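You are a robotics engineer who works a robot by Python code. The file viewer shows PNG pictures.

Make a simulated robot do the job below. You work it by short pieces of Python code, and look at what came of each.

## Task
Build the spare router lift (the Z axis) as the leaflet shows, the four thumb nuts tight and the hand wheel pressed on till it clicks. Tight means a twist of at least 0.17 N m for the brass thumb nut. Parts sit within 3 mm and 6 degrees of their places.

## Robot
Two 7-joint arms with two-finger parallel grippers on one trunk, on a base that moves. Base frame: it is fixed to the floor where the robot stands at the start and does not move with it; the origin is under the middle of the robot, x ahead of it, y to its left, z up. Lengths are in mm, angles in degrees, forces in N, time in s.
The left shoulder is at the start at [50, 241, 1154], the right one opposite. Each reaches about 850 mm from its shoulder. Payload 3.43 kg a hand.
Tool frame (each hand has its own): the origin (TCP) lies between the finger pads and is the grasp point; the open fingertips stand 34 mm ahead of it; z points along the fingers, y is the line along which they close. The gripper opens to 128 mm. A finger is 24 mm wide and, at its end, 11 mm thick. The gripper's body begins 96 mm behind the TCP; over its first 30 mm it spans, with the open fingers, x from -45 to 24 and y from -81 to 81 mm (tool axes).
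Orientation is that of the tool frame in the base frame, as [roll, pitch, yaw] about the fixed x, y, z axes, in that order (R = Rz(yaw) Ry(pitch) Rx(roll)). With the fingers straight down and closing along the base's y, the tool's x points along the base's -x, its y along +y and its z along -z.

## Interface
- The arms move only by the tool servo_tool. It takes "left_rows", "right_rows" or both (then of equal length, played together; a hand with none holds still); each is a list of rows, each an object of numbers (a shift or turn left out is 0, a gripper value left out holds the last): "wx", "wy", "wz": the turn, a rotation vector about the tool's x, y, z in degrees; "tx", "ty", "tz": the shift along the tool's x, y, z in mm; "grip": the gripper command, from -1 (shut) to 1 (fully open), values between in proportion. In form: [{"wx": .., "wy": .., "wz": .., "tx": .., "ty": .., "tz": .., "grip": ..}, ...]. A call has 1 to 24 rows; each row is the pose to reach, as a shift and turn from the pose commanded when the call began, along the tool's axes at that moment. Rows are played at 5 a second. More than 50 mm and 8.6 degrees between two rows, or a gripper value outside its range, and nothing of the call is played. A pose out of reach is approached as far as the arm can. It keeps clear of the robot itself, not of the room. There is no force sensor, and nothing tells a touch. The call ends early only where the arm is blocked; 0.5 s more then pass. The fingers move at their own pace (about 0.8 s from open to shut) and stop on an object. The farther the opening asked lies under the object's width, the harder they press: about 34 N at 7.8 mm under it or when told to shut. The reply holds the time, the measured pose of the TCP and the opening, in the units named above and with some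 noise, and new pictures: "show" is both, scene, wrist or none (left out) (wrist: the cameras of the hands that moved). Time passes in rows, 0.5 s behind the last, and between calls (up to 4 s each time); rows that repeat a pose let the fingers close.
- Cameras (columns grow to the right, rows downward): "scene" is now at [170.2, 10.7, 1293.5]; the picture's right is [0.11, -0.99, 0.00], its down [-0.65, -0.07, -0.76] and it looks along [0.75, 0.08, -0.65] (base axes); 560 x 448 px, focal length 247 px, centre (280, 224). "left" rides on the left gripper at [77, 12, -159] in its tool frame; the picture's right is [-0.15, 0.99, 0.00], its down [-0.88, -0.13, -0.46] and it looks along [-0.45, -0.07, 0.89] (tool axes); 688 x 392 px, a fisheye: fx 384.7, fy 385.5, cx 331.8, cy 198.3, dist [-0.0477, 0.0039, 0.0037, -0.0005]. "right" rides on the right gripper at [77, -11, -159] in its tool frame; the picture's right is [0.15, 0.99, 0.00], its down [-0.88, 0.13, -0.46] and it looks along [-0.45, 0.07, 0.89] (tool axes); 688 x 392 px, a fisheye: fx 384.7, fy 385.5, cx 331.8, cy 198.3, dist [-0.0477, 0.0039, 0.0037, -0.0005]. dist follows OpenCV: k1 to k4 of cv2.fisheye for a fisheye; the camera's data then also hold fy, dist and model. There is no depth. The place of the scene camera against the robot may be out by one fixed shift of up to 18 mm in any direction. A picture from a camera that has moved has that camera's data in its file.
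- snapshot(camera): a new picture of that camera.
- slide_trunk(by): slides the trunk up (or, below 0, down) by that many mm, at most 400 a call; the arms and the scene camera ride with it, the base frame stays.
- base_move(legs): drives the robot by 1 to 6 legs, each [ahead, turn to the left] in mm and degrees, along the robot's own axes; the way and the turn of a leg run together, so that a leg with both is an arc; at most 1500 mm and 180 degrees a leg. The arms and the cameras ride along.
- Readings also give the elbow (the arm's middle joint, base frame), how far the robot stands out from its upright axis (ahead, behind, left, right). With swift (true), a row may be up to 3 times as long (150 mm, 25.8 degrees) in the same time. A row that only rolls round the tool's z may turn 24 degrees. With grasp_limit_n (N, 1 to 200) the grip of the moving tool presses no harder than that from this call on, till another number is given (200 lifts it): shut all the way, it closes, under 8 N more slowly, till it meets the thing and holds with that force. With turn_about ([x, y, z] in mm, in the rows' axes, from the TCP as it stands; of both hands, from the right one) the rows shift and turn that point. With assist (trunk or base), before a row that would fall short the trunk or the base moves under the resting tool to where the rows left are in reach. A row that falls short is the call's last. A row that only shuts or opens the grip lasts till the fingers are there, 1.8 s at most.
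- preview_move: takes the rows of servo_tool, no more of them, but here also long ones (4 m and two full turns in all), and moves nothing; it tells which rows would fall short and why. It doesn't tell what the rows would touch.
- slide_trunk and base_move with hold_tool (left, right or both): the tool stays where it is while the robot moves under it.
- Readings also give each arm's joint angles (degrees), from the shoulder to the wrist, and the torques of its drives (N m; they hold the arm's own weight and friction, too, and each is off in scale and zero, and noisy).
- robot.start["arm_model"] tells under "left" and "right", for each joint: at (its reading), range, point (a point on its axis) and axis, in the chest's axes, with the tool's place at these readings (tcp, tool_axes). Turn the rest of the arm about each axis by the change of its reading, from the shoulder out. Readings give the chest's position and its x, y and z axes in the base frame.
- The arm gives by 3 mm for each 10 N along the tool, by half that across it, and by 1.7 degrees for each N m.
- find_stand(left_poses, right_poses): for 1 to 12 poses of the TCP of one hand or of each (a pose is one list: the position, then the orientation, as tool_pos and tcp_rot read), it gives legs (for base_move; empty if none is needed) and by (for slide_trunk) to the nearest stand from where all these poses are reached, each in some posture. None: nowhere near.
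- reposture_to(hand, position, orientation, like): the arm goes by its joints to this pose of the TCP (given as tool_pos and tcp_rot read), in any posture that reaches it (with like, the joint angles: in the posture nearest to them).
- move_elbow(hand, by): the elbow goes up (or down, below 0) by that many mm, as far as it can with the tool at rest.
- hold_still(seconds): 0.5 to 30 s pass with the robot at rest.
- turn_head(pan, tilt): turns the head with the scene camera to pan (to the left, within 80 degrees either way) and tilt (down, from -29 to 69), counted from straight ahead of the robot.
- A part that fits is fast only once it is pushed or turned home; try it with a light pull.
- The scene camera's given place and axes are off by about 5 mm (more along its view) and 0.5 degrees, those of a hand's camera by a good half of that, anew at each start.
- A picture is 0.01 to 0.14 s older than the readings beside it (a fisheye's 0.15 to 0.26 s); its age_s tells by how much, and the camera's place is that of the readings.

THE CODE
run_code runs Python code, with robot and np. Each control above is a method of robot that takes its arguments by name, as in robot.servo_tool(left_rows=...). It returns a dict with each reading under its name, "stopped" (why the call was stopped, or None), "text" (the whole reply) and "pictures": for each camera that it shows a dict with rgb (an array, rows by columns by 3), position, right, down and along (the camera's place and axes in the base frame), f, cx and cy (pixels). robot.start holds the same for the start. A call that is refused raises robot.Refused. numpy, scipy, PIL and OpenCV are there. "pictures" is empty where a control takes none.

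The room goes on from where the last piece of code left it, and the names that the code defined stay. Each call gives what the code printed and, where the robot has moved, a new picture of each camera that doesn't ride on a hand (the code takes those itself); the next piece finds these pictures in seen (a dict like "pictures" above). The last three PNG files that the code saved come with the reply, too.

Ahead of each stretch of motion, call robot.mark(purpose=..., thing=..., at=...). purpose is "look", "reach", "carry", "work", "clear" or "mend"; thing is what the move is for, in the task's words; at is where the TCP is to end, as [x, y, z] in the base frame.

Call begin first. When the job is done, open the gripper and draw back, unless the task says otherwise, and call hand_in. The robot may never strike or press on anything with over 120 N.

Request:
begin()

```text
The code runs in /workdir/runs/start0.
clock: 0.0
left_tool_pos: [524.6, 195.9, 1134.3]
left_tcp_rot: [-180.0, 0.0, 180.0]
left_gripper_width: 127.8
left_joint angles: [111.9, 29.2, -85.3, 69.8, -76.5, 110.7, -136.1]
left_joint torques: [14.11, 0.06, 5.47, 0.04, 0.17, -0.05, 0.15]
left_elbow: [310.3, 373.4, 1261.6]
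right_tool_pos: [362.1, -250.8, 1154.1]
right_tcp_rot: [179.9, 0.0, -180.0]
right_gripper_width: 127.8
right_joint angles: [119.6, 53.7, -80.2, 107.6, -60.8, 115.2, -117.8]
right_joint torques: [9.61, -3.67, 3.96, -2.01, 0.07, 0.05, -0.03]
right_elbow: [222.7, -477.9, 1258.6]
trunk travel left (down, up): [-325.0, 76.0]
robot x, y, heading: [1.4, 0.3, -0.2]
stands out: [572.0, 280.0, 440.0, 545.0]
chest position: [-0.7, 0.3, 1155.1]
chest axes: [[1.0, 0.0, 0.0], [0.0, 1.0, 0.0], [0.0, 0.0, 1.0]]
head pan, tilt: [6.1, 40.8]
at 0 s; pictures: scene
```

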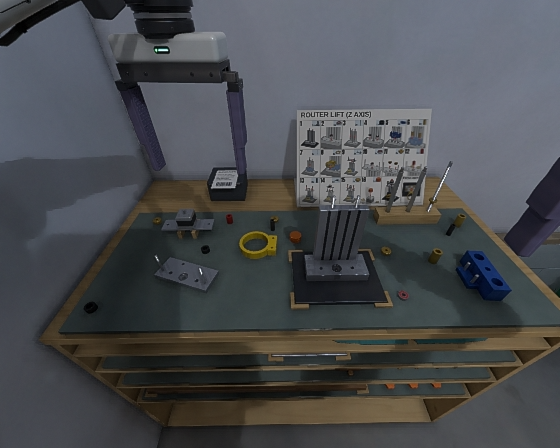

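```python
import numpy as np, cv2, json
from PIL import Image
print(robot.start.keys())
print(robot.start['arm_model'])
print(robot.start['text'])
P={}
for c in ['scene','left','right']:
    r=robot.snapshot(camera=c)
    print(r.keys(), r['text'])
    p=r['pictures'][c]
    P[c]=p
    print({k:v for k,v in p.items() if k!='rgb'})
    im=Image.fromarray(p['rgb'])
    im=im.resize((im.width*2,im.height*2),Image.LANCZOS)
    im.save(f'{c}0.png')
```

```text
dict_keys(['stopped', 'text', 'clock', 'left_tool_pos', 'left_tcp_rot', 'left_gripper_width', 'left_joint angles', 'left_joint torques', 'left_elbow', 'right_tool_pos', 'right_tcp_rot', 'right_gripper_width', 'right_joint angles', 'right_joint torques', 'right_elbow', 'trunk travel left (down, up)', 'robot x, y, heading', 'stands out', 'chest position', 'chest axes', 'head pan, tilt', 'pictures', 'arm_model'])
{'left': {'at': [111.91, 29.2, -85.32, 69.77, -76.54, 110.74, -136.11], 'range': [[-66.0, 170.0], [-23.0, 147.0], [-147.0, 147.0], [2.0, 144.0], [-164.0, 164.0], [-115.0, 115.0], [-172.0, 172.0]], 'point': [[50.0, 176.7, 0.0], [50.0, 241.1, 0.0], [125.3, 286.5, 30.3], [309.5, 375.0, 106.1], [386.5, 328.0, 144.4], [524.2, 195.8, 216.6], [524.1, 195.8, 161.6]], 'axis': [[0.0, -1.0, 0.0], [-0.3732, 0.0, 0.9278], [-0.8099, -0.4878, -0.3258], [0.4089, -0.0712, -0.9098], [-0.6747, 0.6477, -0.3539], [0.6928, 0.7211, -0.0009], [0.0008, 0.0005, 1.0]], 'slides': [False, False, False, False, False, False, False], 'tcp': [524.0, 195.7, -19.4], 'tool_axes': [[-1.0, -0.0006, 0.0008], [-0.0006, 1.0, -0.0005], [-0.0008, -0.0005, -1.0]]}, 'right': {'at': [119.56, 53.67, -80.23, 107.65, -60.77, 115.16, -117.8], 'range': [[-66.0, 170.0], [-23.0, 147.0], [-147.0, 147.0], [2.0, 144.0], [-164.0, 164.0], [-115.0, 115.0], [-172.0, 172.0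]], 'point': [[50.0, -176.8, 0.0], [50.0, -241.2, 0.0], [97.9, -316.1, 27.2], [221.9, -479.2, 101.4], [275.9, -414.2, 151.0], [362.0, -250.8, 237.8], [362.0, -250.8, 182.8]], 'axis': [[0.0, -1.0, 0.0], [0.4933, 0.0, -0.8698], [0.5153, -0.8056, 0.2923], [-0.605, -0.1005, 0.7898], [0.4221, 0.8006, 0.4252], [-0.8846, 0.4664, 0.0], [0.0, 0.0, -1.0]], 'slides': [False, False, False, False, False, False, False], 'tcp': [362.0, -250.8, 1.8], 'tool_axes': [[-1.0, 0.0, 0.0], [0.0, 1.0, 0.0], [0.0, 0.0, -1.0]]}}
clock: 0.0
left_tool_pos: [524.6, 195.9, 1134.3]
left_tcp_rot: [-180.0, 0.0, 180.0]
left_gripper_width: 127.8
left_joint angles: [111.9, 29.2, -85.3, 69.8, -76.5, 110.7, -136.1]
left_joint torques: [14.11, 0.06, 5.47, 0.04, 0.17, -0.05, 0.15]
left_elbow: [310.3, 373.4, 1261.6]
right_tool_pos: [362.1, -250.8, 1154.1]
right_tcp_rot: [179.9, 0.0, -180.0]
right_gripper_width: 127.8
right_joint angles: [119.6, 53.7, -80.2, 107.6, -60.8, 115.2, -117.8]
right_joint torques: [9.61, -3.67, 3.96, -2.01, 0.07, 0.05, -0.03]
right_elbow: [222.7, -477.9, 1258.6]
trunk travel left (down, up): [-325.0, 76.0]
robot x, y, heading: [1.4, 0.3, -0.2]
stands out: [572.0, 280.0, 440.0, 545.0]
chest position: [-0.7, 0.3, 1155.1]
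chest axes: [[1.0, 0.0, 0.0], [0.0, 1.0, 0.0], [0.0, 0.0, 1.0]]
head pan, tilt: [6.1, 40.8]
dict_keys(['stopped', 'text', 'taken', 'pictures']) taken
{'position': array([ 170.2,   10.7, 1293.5]), 'right': array([ 0.1067, -0.9943,  0.    ]), 'down': array([-0.6498, -0.0697, -0.7569]), 'along': array([ 0.7526,  0.0807, -0.6535]), 'f': 246.6, 'cx': 280.0, 'cy': 224.0, 'age_s': 0.047}
dict_keys(['stopped', 'text', 'taken', 'pictures']) taken
{'position': array([ 446.3,  208.9, 1292.8]), 'right': array([ 1.469e-01,  9.891e-01, -1.000e-04]), 'down': array([ 0.8807, -0.1307,  0.4553]), 'along': array([ 0.4504, -0.067 , -0.8903]), 'f': 384.7, 'cx': 331.8, 'cy': 198.3, 'fy': 385.5, 'dist': array([-0.0477,  0.0039,  0.0037, -0.0005]), 'model': 'fisheye', 'age_s': 0.245}
dict_keys(['stopped', 'text', 'taken', 'pictures']) taken
{'position': array([ 284.6, -260.9, 1314.4]), 'right': array([-1.482e-01,  9.889e-01, -6.000e-04]), 'down': array([0.8807, 0.1322, 0.4549]), 'along': array([ 0.4499,  0.067 , -0.8905]), 'f': 384.7, 'cx': 331.8, 'cy': 198.3, 'fy': 385.5, 'dist': array([-0.0477,  0.0039,  0.0037, -0.0005]), 'model': 'fisheye', 'age_s': 0.237}
at 0 s; pictures: scene0.png, left0.png, right0.png
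```

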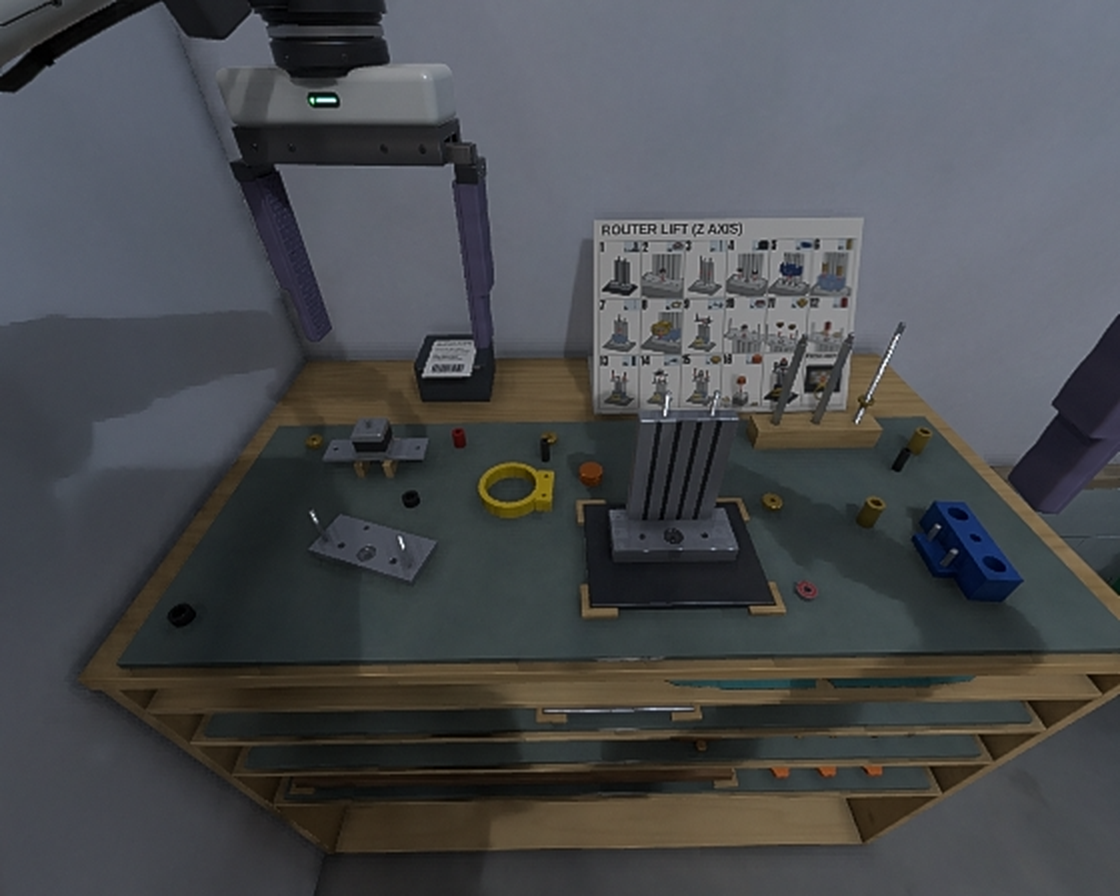

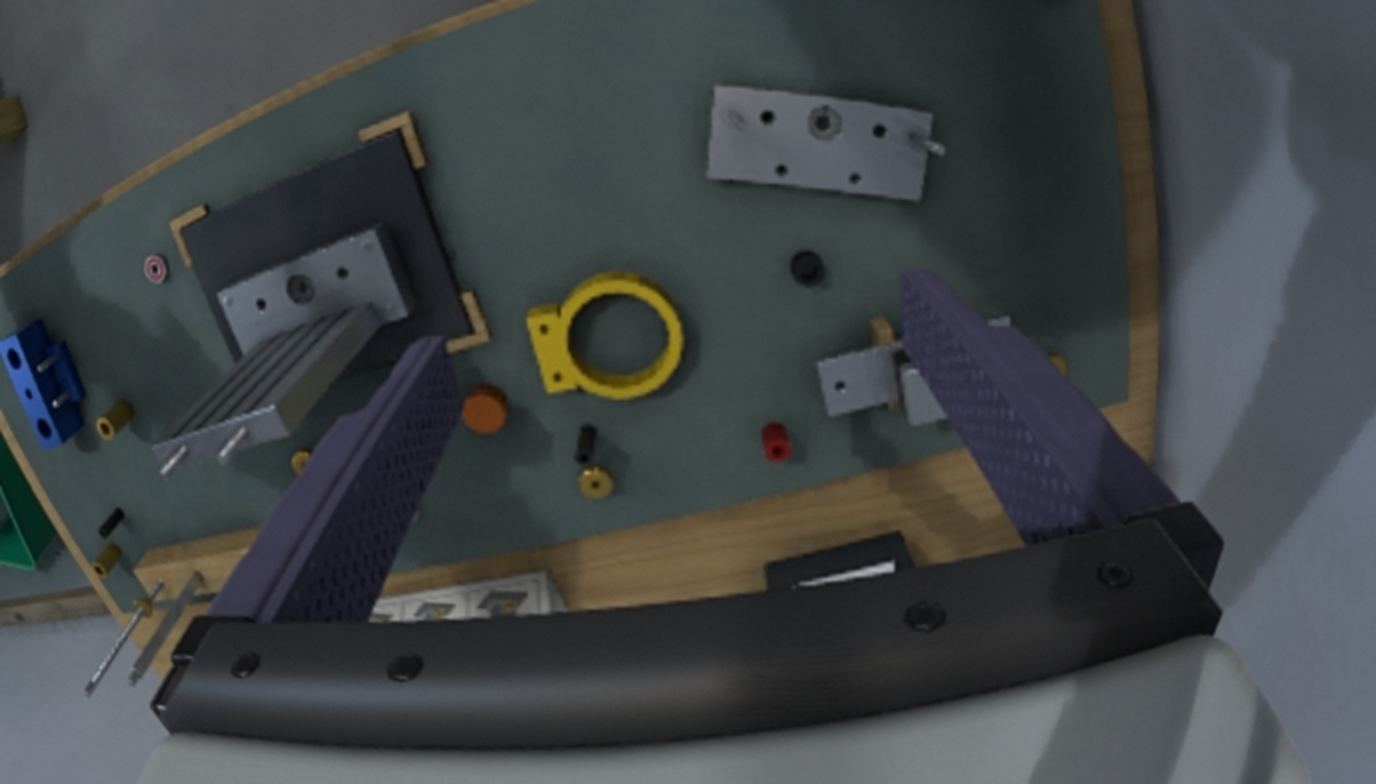

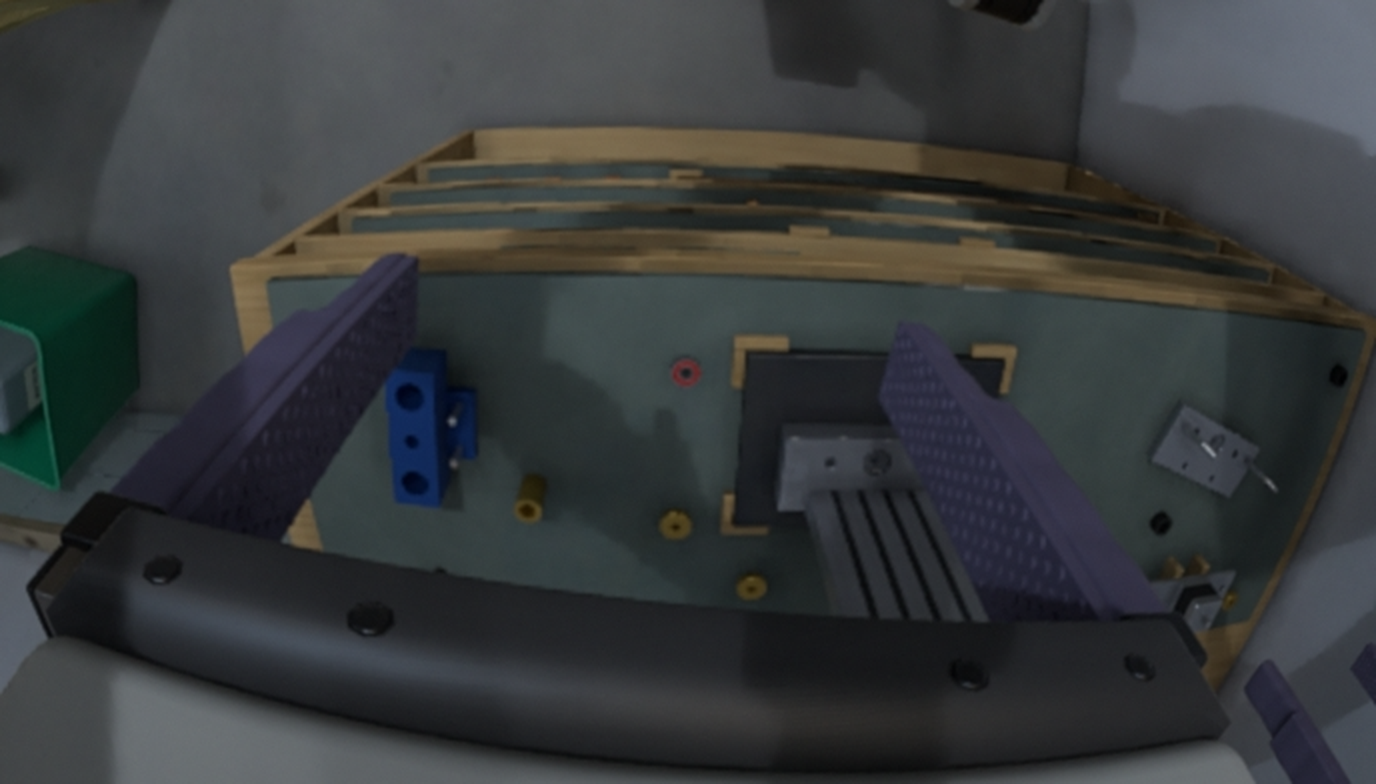

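```python
def avg(cam,n=8):
    ims=[];p=None
    for i in range(n):
        p=robot.snapshot(camera=cam)['pictures'][cam]
        ims.append(p['rgb'].astype(np.float32))
    q=dict(p);q['rgb']=np.mean(ims,0)
    return q
def crop(p,box,s,name,gain=1.0,rot=False):
    a=p['rgb'] if isinstance(p,dict) else p
    x0,y0,x1,y1=box
    c=a[y0:y1,x0:x1].astype(np.float32)*gain
    c=cv2.resize(c,None,fx=s,fy=s,interpolation=cv2.INTER_CUBIC)
    if rot: c=c[::-1,::-1]
    Image.fromarray(np.clip(c,0,255).astype(np.uint8)).save(name)
S0=avg('scene',12)
crop(S0,(290,100,460,230),8,'a.png',1.4)
crop(S0,(60,180,300,340),6,'b.png',1.5)
crop(S0,(280,150,520,340),6,'c.png',1.5)
```

```text
at 0 s; pictures: a.png, b.png, c.png
```

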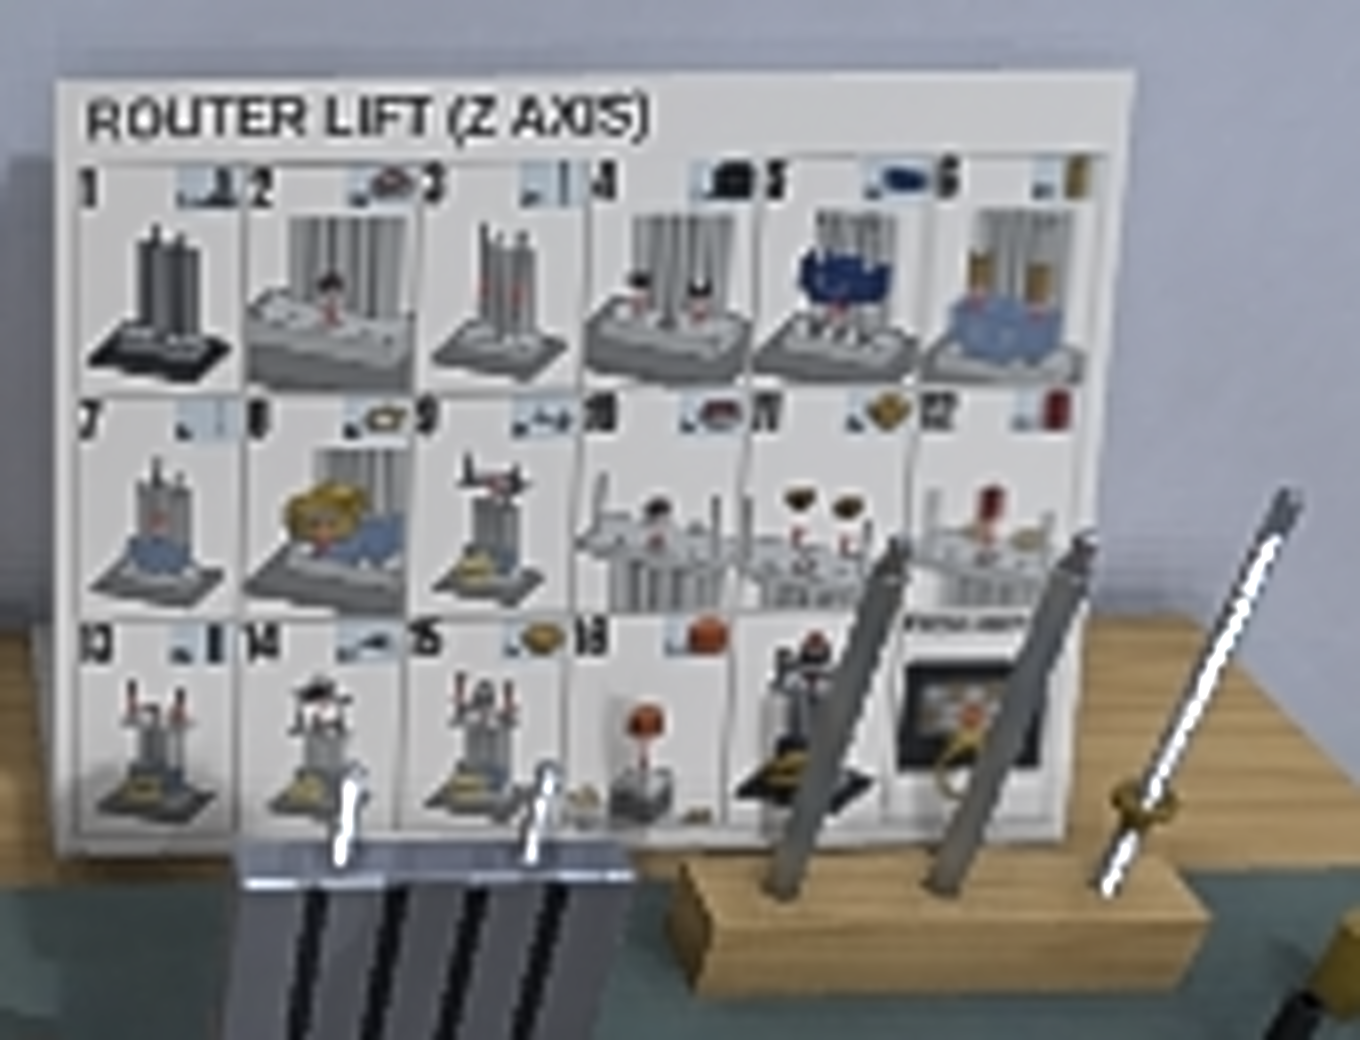

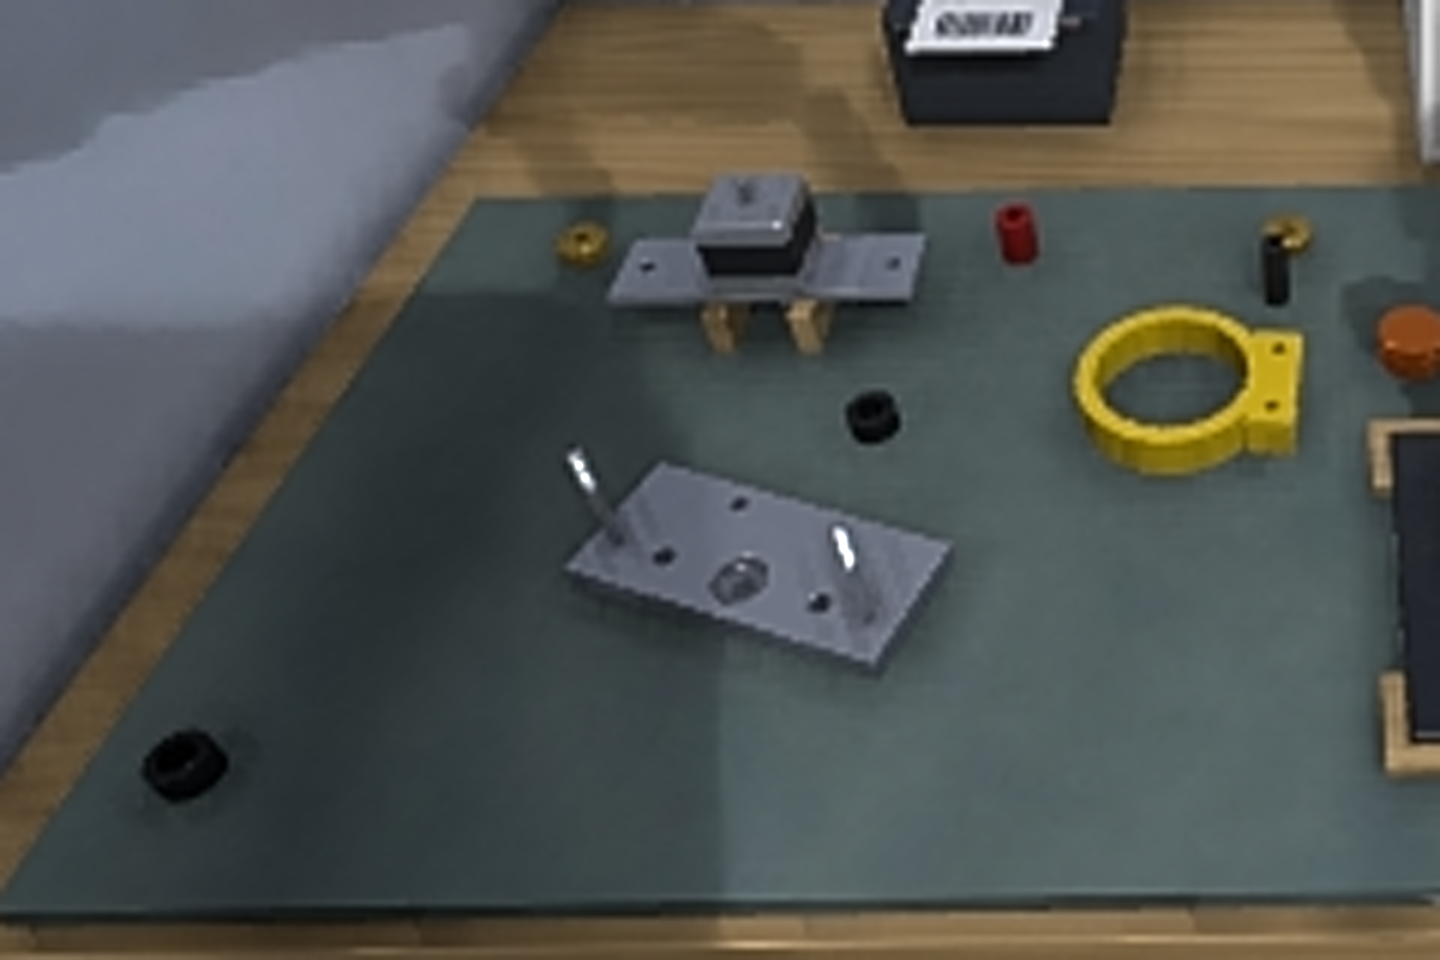

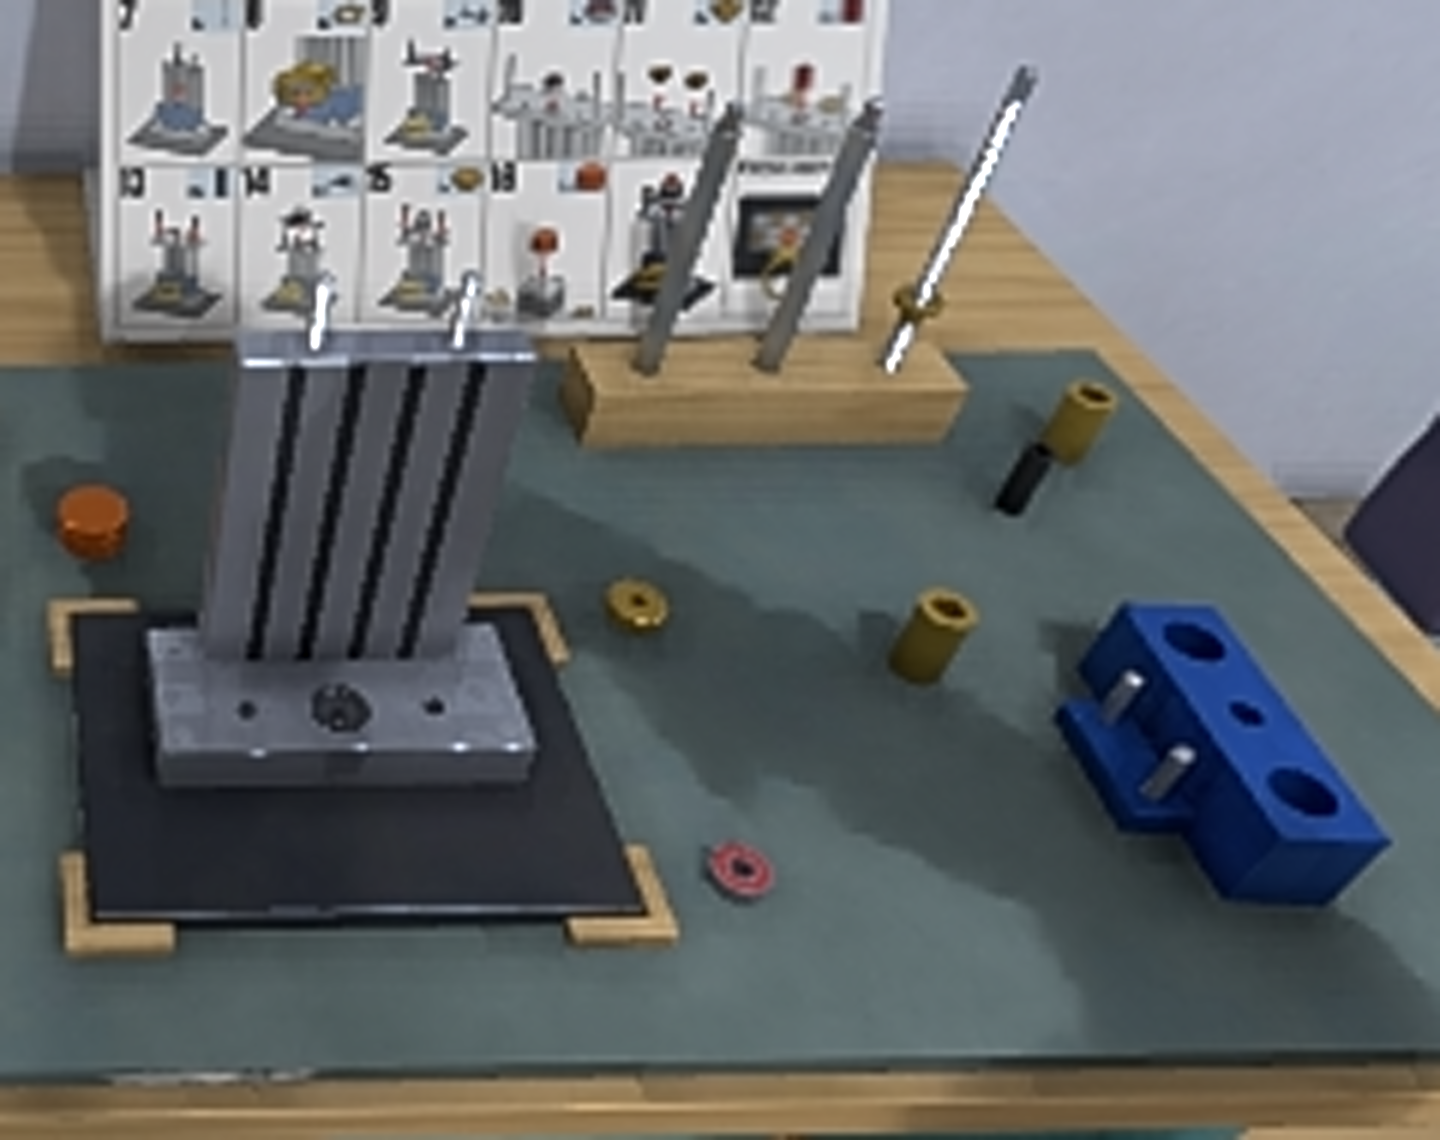

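```python
from scipy.spatial.transform import Rotation as Rot
from scipy.optimize import least_squares
def camR(p): 
    R=np.stack([p['right'],p['down'],p['along']],1)
    u,s,vt=np.linalg.svd(R); return u@vt
def ray(p,u,v):
    if p.get('model')=='fisheye':
        x=(u-p['cx'])/p['f'];y=(v-p['cy'])/p['fy'];rd=np.hypot(x,y);k=p['dist'];t=rd
        for i in range(20):
            t=rd/(1+k[0]*t**2+k[1]*t**4+k[2]*t**6+k[3]*t**8)
        d=np.array([np.sin(t)*x/max(rd,1e-9),np.sin(t)*y/max(rd,1e-9),np.cos(t)])
    else:
        d=np.array([(u-p['cx'])/p['f'],(v-p['cy'])/p['f'],1.]);d/=np.linalg.norm(d)
    return camR(p)@d
def proj(p,X):
    X=np.asarray(X,float)
    c=(X-p['position'])@camR(p)
    if p.get('model')=='fisheye':
        r=np.hypot(c[...,0],c[...,1]);t=np.arctan2(r,c[...,2]);k=p['dist']
        td=t*(1+k[0]*t**2+k[1]*t**4+k[2]*t**6+k[3]*t**8)
        r=np.maximum(r,1e-9)
        return np.stack([p['cx']+p['f']*td*c[...,0]/r,p['cy']+p['fy']*td*c[...,1]/r],-1)
    return np.stack([p['cx']+p['f']*c[...,0]/c[...,2],p['cy']+p['f']*c[...,1]/c[...,2]],-1)
def onz(p,u,v,z):
    d=ray(p,u,v);return p['position']+d*(z-p['position'][2])/d[2]
def tri(obs):
    A=np.zeros((3,3));b=np.zeros(3)
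    for p,u,v in obs:
        d=ray(p,u,v);M=np.eye(3)-np.outer(d,d);A+=M;b+=M@p['position']
    X=np.linalg.solve(A,b)
    return X,[np.round(proj(p,X)-[u,v],1) for p,u,v in obs]
L0=avg('left',8);R0=avg('right',8)
np.set_printoptions(precision=1,suppress=True,linewidth=160)
h=lambda u,v:(u/2-.25,v/2-.25)
for n,s,l,r in [('bearing',(807,589),(155,268),(686,372)),('pocket',(674,535),(300,289),(877,462)),('holeR',(704,535),(261,303),(830,462)),('nutR',(772,500),(302,461),(676,524)),('bush top',(876,502),(105,429),(527,511)),('collar',(411,496),(807,267),(1161,522))]:
    o=[(S0,*h(*s)),(L0,*h(*l)),(R0,*h(*r))]
    print(n,tri(o),'LR',tri(o[1:]))
```

```text
bearing (array([ 517.3, -217.3,  808.4]), [array([-7.1, -0.9]), array([-4.9, -0.2]), array([-4.8, -0.9])]) LR (array([ 520.1, -209.9,  804.3]), [array([ 0. , -0.4]), array([-0.2,  0.4])])
pocket (array([555.6, -67.2, 838.3]), [array([-6.4, -1. ]), array([-6. , -0.7]), array([-5.1, -0.5])]) LR (array([557.7, -58.3, 836.6]), [array([ 0.1, -0.9]), array([-0.3,  0.7])])
holeR (array([ 559.8, -103. ,  837.8]), [array([-6.2, -1. ]), array([-5.5, -0.2]), array([-4.8, -1. ])]) LR (array([562.1, -94.6, 835.9]), [array([ 0. , -0.3]), array([-0.1,  0.3])])
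nutR (array([ 724. , -206.5,  736.3]), [array([-16.9,  -0.9]), array([-15.7,  -7.7]), array([-11.8,   6.3])]) LR (array([ 740.7, -185.6,  713. ]), [array([ 0.7, -7.5]), array([-2.3,  7. ])])
bush top (array([ 635.4, -321.7,  837.8]), [array([-6.8, -0.6]), array([-4.2,  0.5]), array([-4.3, -2.1])]) LR (array([ 638.9, -314.8,  834.5]), [array([-0.1,  0.8]), array([ 0.4, -0.9])])
collar (array([603.5, 271.9, 816.2]), [array([-5.1, -0.7]), array([-6. , -1.6]), array([-3.2,  1.4])]) LR (array([604. , 280.7, 814.8]), [array([ 0.4, -2.3]), array([-0.7,  1.4])])
at 0 s; pictures: none, as the robot has not moved
```

```python
pairs=[((807,589),(155,268),(686,372)),((674,535),(300,289),(877,462)),((704,535),(261,303),(830,462)),((876,502),(105,429),(527,511)),((411,496),(807,267),(1161,522))]
Xs=[tri([(L0,*h(*l)),(R0,*h(*r))])[0] for s,l,r in pairs]
def f(x):
    q=dict(S0);q['position']=S0['position']+x
    return np.r_[np.concatenate([proj(q,X)-h(*s) for X,(s,l,r) in zip(Xs,pairs)]),x*0.02]
r=least_squares(f,np.zeros(3));print(r.x,r.fun)
SSH=r.x
S0c=dict(S0);S0c['position']=S0['position']+SSH
def ortho(p,z,xr,yr,s,name=None,gain=1.4,grid=50):
    xs=np.arange(xr[1],xr[0],-1/s);ys=np.arange(yr[1],yr[0],-1/s)
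    X,Y=np.meshgrid(xs,ys,indexing='ij')
    uv=proj(p,np.stack([X,Y,np.full_like(X,z)],-1)).astype(np.float32)
    im=cv2.remap(p['rgb'].astype(np.float32),uv[...,0],uv[...,1],cv2.INTER_CUBIC)
    im=np.clip(im*gain,0,255).astype(np.uint8).copy()
    if grid:
        for x in np.arange(np.ceil(xr[0]/grid)*grid,xr[1],grid):
            v=int(round((xr[1]-x)*s));cv2.line(im,(0,v),(12,v),(255,255,0),1);cv2.putText(im,str(int(x)),(14,v+4),0,0.4,(255,255,0),1)
            for y in np.arange(np.ceil(yr[0]/grid)*grid,yr[1],grid):
                u=int(round((yr[1]-y)*s));cv2.drawMarker(im,(u,v),(0,255,255),cv2.MARKER_CROSS,5,1)
        for y in np.arange(np.ceil(yr[0]/grid)*grid,yr[1],grid):
            u=int(round((yr[1]-y)*s));cv2.line(im,(u,0),(u,12),(255,255,0),1);cv2.putText(im,str(int(y)),(u-14,24),0,0.4,(255,255,0),1)
    if name: Image.fromarray(im).save(name)
    return im
ortho(S0c,803,(400,950),(-520,600),1.3,'a.png')
ortho(L0,803,(400,950),(-520,600),1.3,'b.png')
ortho(R0,803,(400,950),(-520,600),1.3,'c.png')
for n,uv in [('leafBL',(594,414)),('leafBR',(846,410))]: print(n,onz(S0c,*h(*uv),800))
```

```text
[ 2.9 23.6 -2. ] [-0.   0.3 -0.1 -0.3  0.4 -0.3 -0.2  0.1 -0.1  0.2  0.1  0.5 -0. ]
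leafBL [832.1  49.1 800. ]
leafBR [ 888.3 -370.4  800. ]
at 0 s; pictures: a.png, b.png, c.png
```

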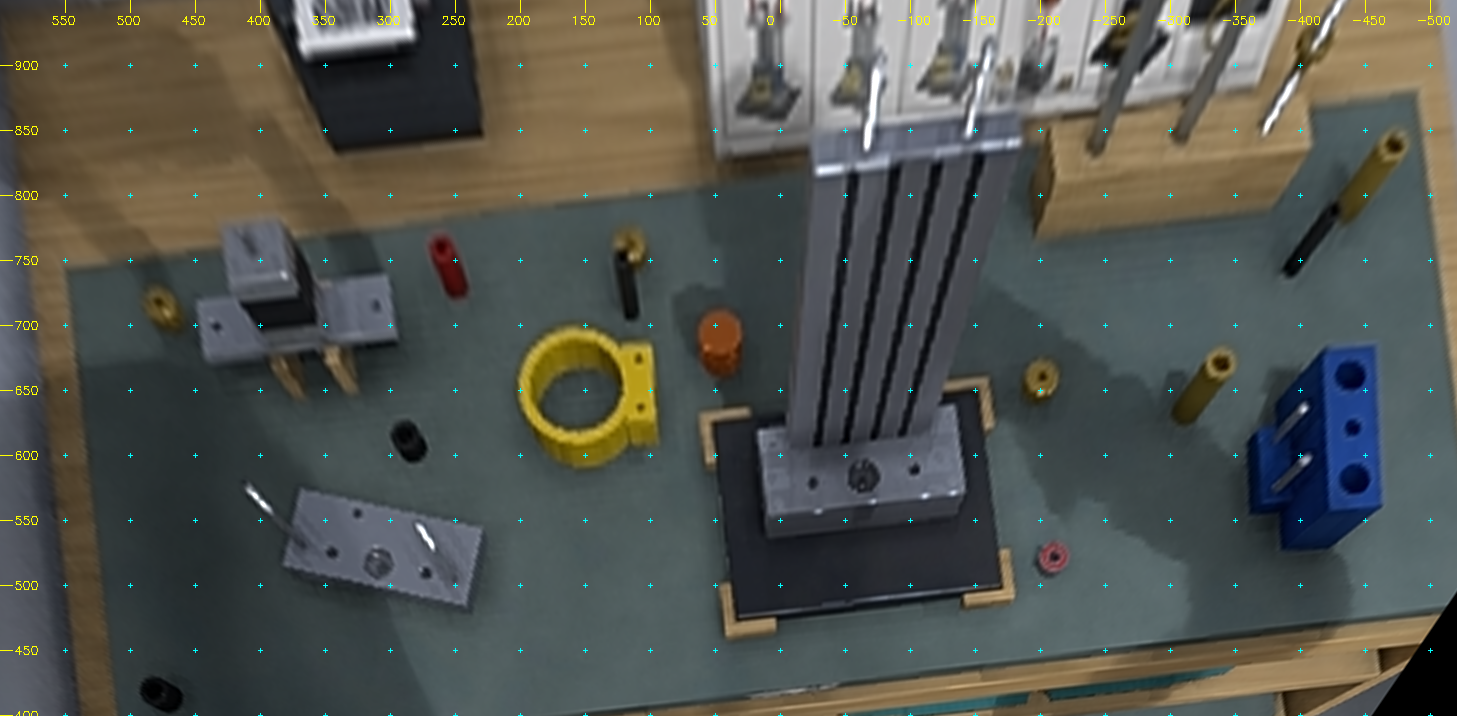

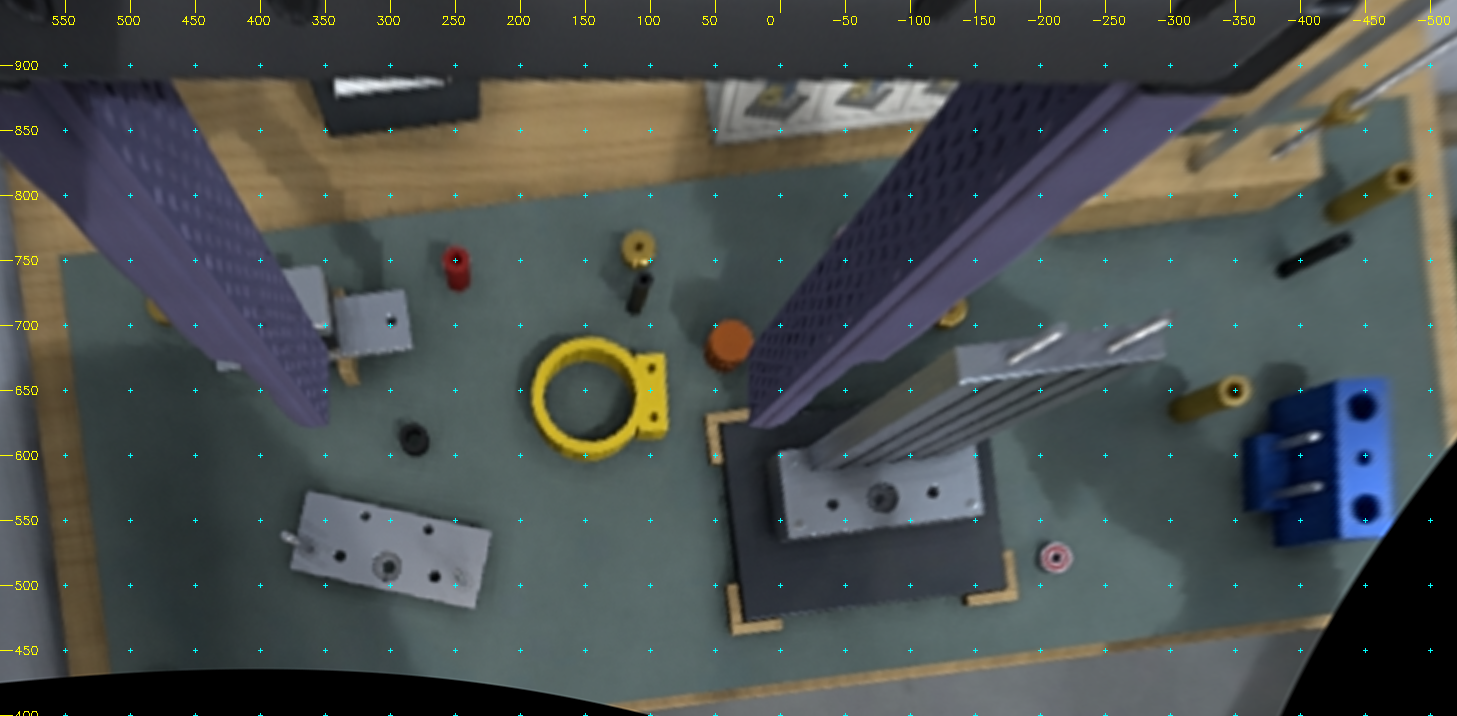

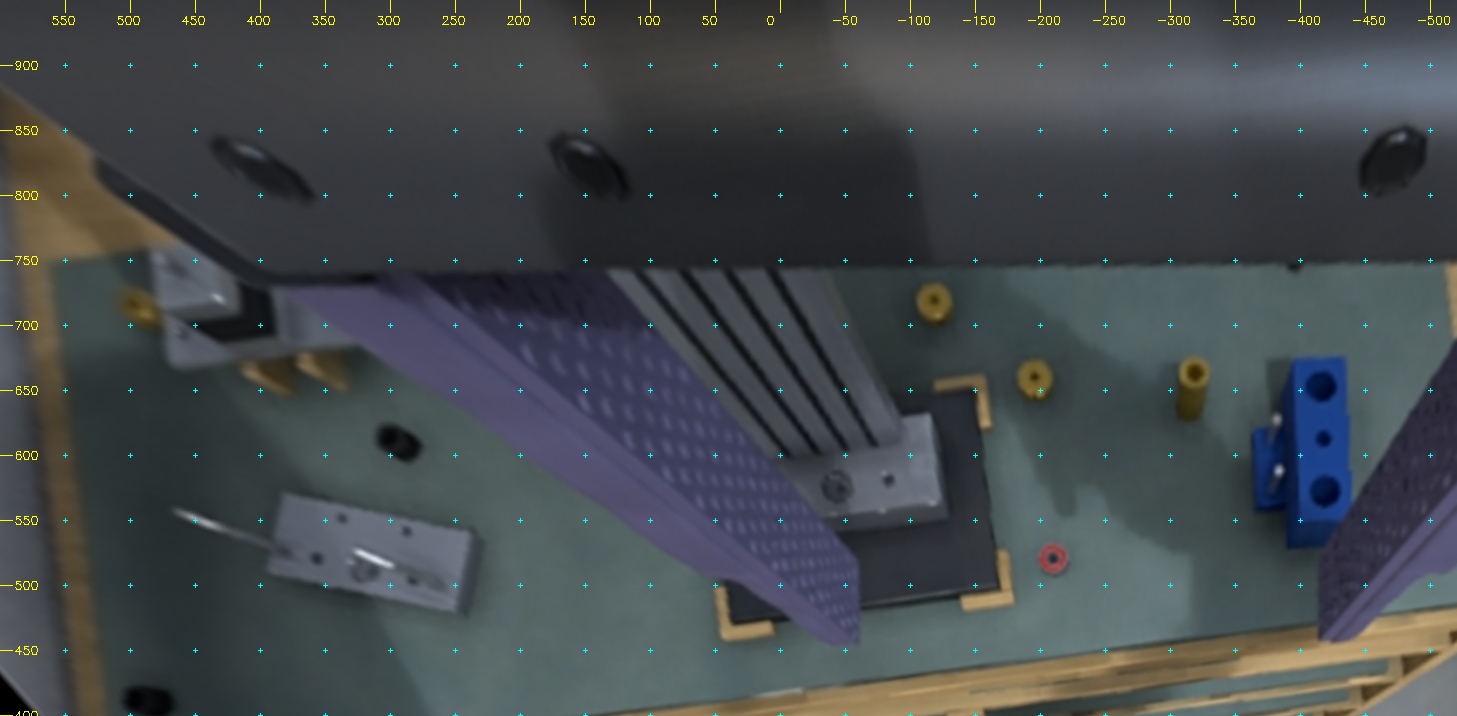

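```python
for uv in [(1000,15),(1045,10),(955,5),(475,130),(1075,167)]:
    print(uv,onz(R0,*h(*uv),0),onz(R0,*h(*uv),100))
for uv in [(335,850),(868,842)]: print(onz(S0c,*h(*uv),0))
for uv in [(82,682),(560,676),(1119,668)]: print('edge',onz(S0c,*h(*uv),795))
robot.mark(purpose='look',thing='room between the base and the bench',at=[362,-251,1154])
r=robot.turn_head(pan=6,tilt=66)
print(r['text'])
S1=r['pictures']['scene']
crop(S1,(0,0,560,448),2,'a.png',1.5)
```

```text
(1000, 15) [107.7 315.3   0. ] [121.2 271.5 100. ]
(1045, 10) [ 68.  404.6   0. ] [ 84.4 353.9 100. ]
(955, 5) [116.1 225.8   0. ] [128.9 188.8 100. ]
(475, 130) [ 484.3 -563.1    0. ] [ 469.1 -540.1  100. ]
(1075, 167) [345.3 540.8   0. ] [340.7 479.8 100. ]
[350.9 521.1  -0. ]
[ 481.9 -576.7    0. ]
edge [340.6 531.  795. ]
edge [397.3  58.8 795. ]
edge [ 466.  -505.3  795. ]
clock: 1.3
left_tool_pos: [524.6, 195.9, 1134.3]
left_tcp_rot: [-180.0, 0.0, 180.0]
left_gripper_width: 127.8
left_joint angles: [111.9, 29.2, -85.3, 69.8, -76.5, 110.7, -136.1]
left_joint torques: [13.93, -0.37, 5.14, 0.01, 0.18, -0.08, 0.09]
left_elbow: [310.3, 373.4, 1261.6]
right_tool_pos: [362.1, -250.8, 1154.1]
right_tcp_rot: [179.9, 0.0, -180.0]
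right_gripper_width: 127.8
right_joint angles: [119.6, 53.7, -80.2, 107.6, -60.8, 115.2, -117.8]
right_joint torques: [9.48, -3.81, 3.98, -1.42, 0.05, 0.06, -0.03]
right_elbow: [222.7, -477.9, 1258.6]
trunk travel left (down, up): [-325.0, 76.0]
robot x, y, heading: [1.4, 0.3, -0.2]
stands out: [572.0, 280.0, 440.0, 545.0]
chest position: [-0.7, 0.3, 1155.2]
chest axes: [[1.0, 0.0, 0.0], [0.0, 1.0, 0.0], [0.0, 0.0, 1.0]]
head pan, tilt: [5.9, 66.0]
at 1 s; pictures: scene, a.png
```

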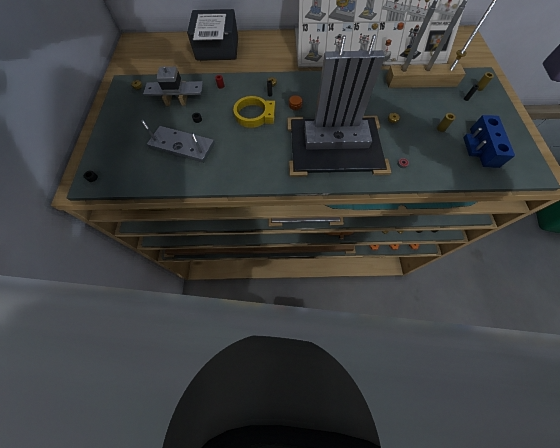

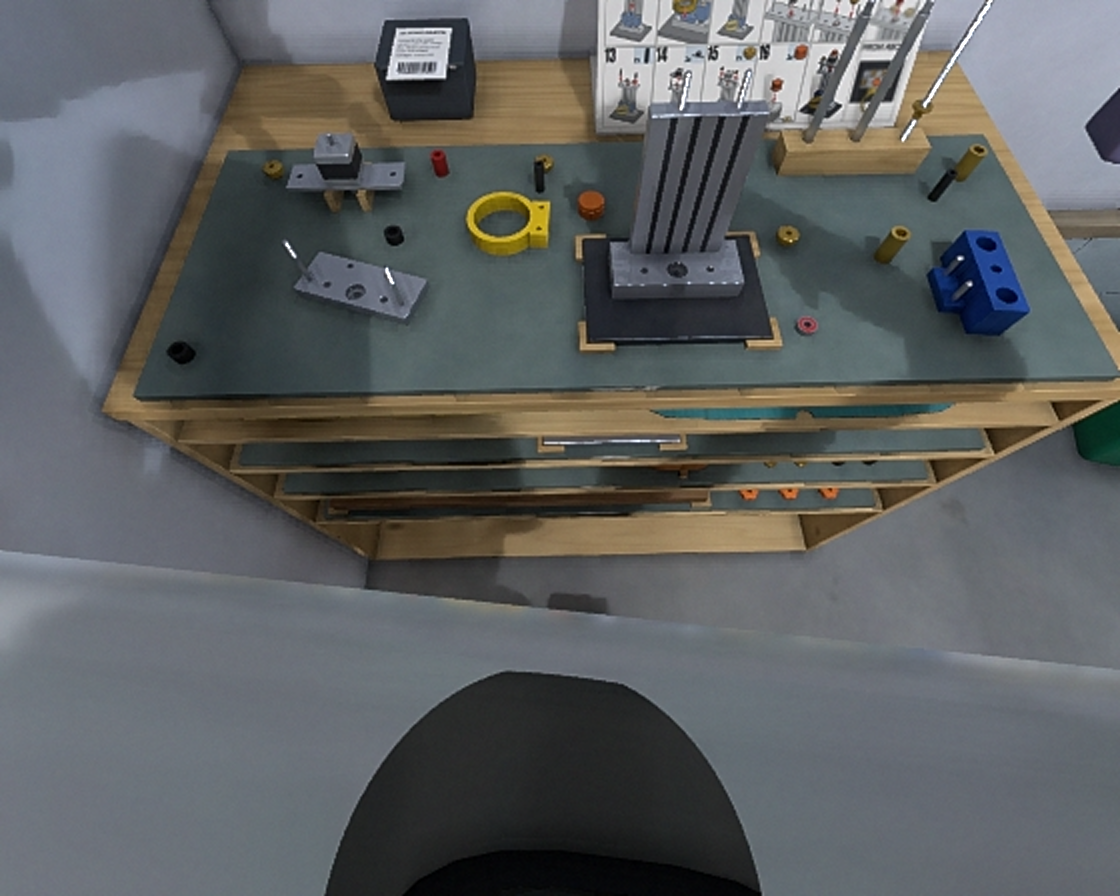

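```python
for u in [300,350,380,410,440,470,500,530]:
    print(u,[onz(R0,u,0,z) for z in (0,150,300,700)])
for uv in [(1075,167),(1080,120),(1085,60),(1088,10)]: print('wall',onz(R0,*h(*uv),0))
crop(R0,(360,0,600,100),6,'a.png',2)
crop(L0,(0,0,688,392),2,'b.png',1.6,rot=True)
print(robot.find_stand(right_poses=[[790,-430,850,180,0,180],[765,-55,835,180,0,180],[560,-58,1150,180,0,180]],left_poses=[[710,475,835,180,0,180],[760,110,835,180,0,180],[560,-58,1150,180,0,180]]))
```

```text
300 [array([ 235.2, -375.7,    0. ]), array([ 240.9, -362.6,  150. ]), array([ 246.5, -349.5,  300. ]), array([ 261.5, -314.6,  700. ])]
350 [array([ 211.8, -211.6,    0. ]), array([ 220.1, -217.2,  150. ]), array([ 228.4, -222.8,  300. ]), array([ 250.6, -237.8,  700. ])]
380 [array([ 193.6, -113.1,    0. ]), array([ 204. , -129.9,  150. ]), array([ 214.4, -146.8,  300. ]), array([ 242.1, -191.8,  700. ])]
410 [array([171.8, -13. ,   0. ]), array([184.7, -41.3, 150. ]), array([197.6, -69.6, 300. ]), array([ 231.9, -145. ,  700. ])]
440 [array([146.1,  90. ,   0. ]), array([161.9,  49.9, 150. ]), array([177.7,   9.9, 300. ]), array([219.9, -96.9, 700. ])]
470 [array([115.8, 197.5,   0. ]), array([135.1, 145.2, 150. ]), array([154.4,  92.9, 300. ]), array([205.7, -46.6, 700. ])]
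500 [array([ 80.2, 311.3,   0. ]), array([103.5, 246. , 150. ]), array([126.9, 180.7, 300. ]), array([189.1,   6.6, 700. ])]
530 [array([ 38.2, 433.8,   0. ]), array([ 66.3, 354.5, 150. ]), array([ 94.4, 275.2, 300. ]), array([169.4,  63.8, 700. ])]
wall [345.3 540.8   0. ]
wall [252.5 527.3   0. ]
wall [134.4 510.6   0. ]
wall [ 35.1 497.1   0. ]
{'stopped': None, 'text': 'legs: None\nby: None', 'legs': None, 'by': None, 'pictures': {}}
at 1 s; pictures: scene, a.png, b.png
```

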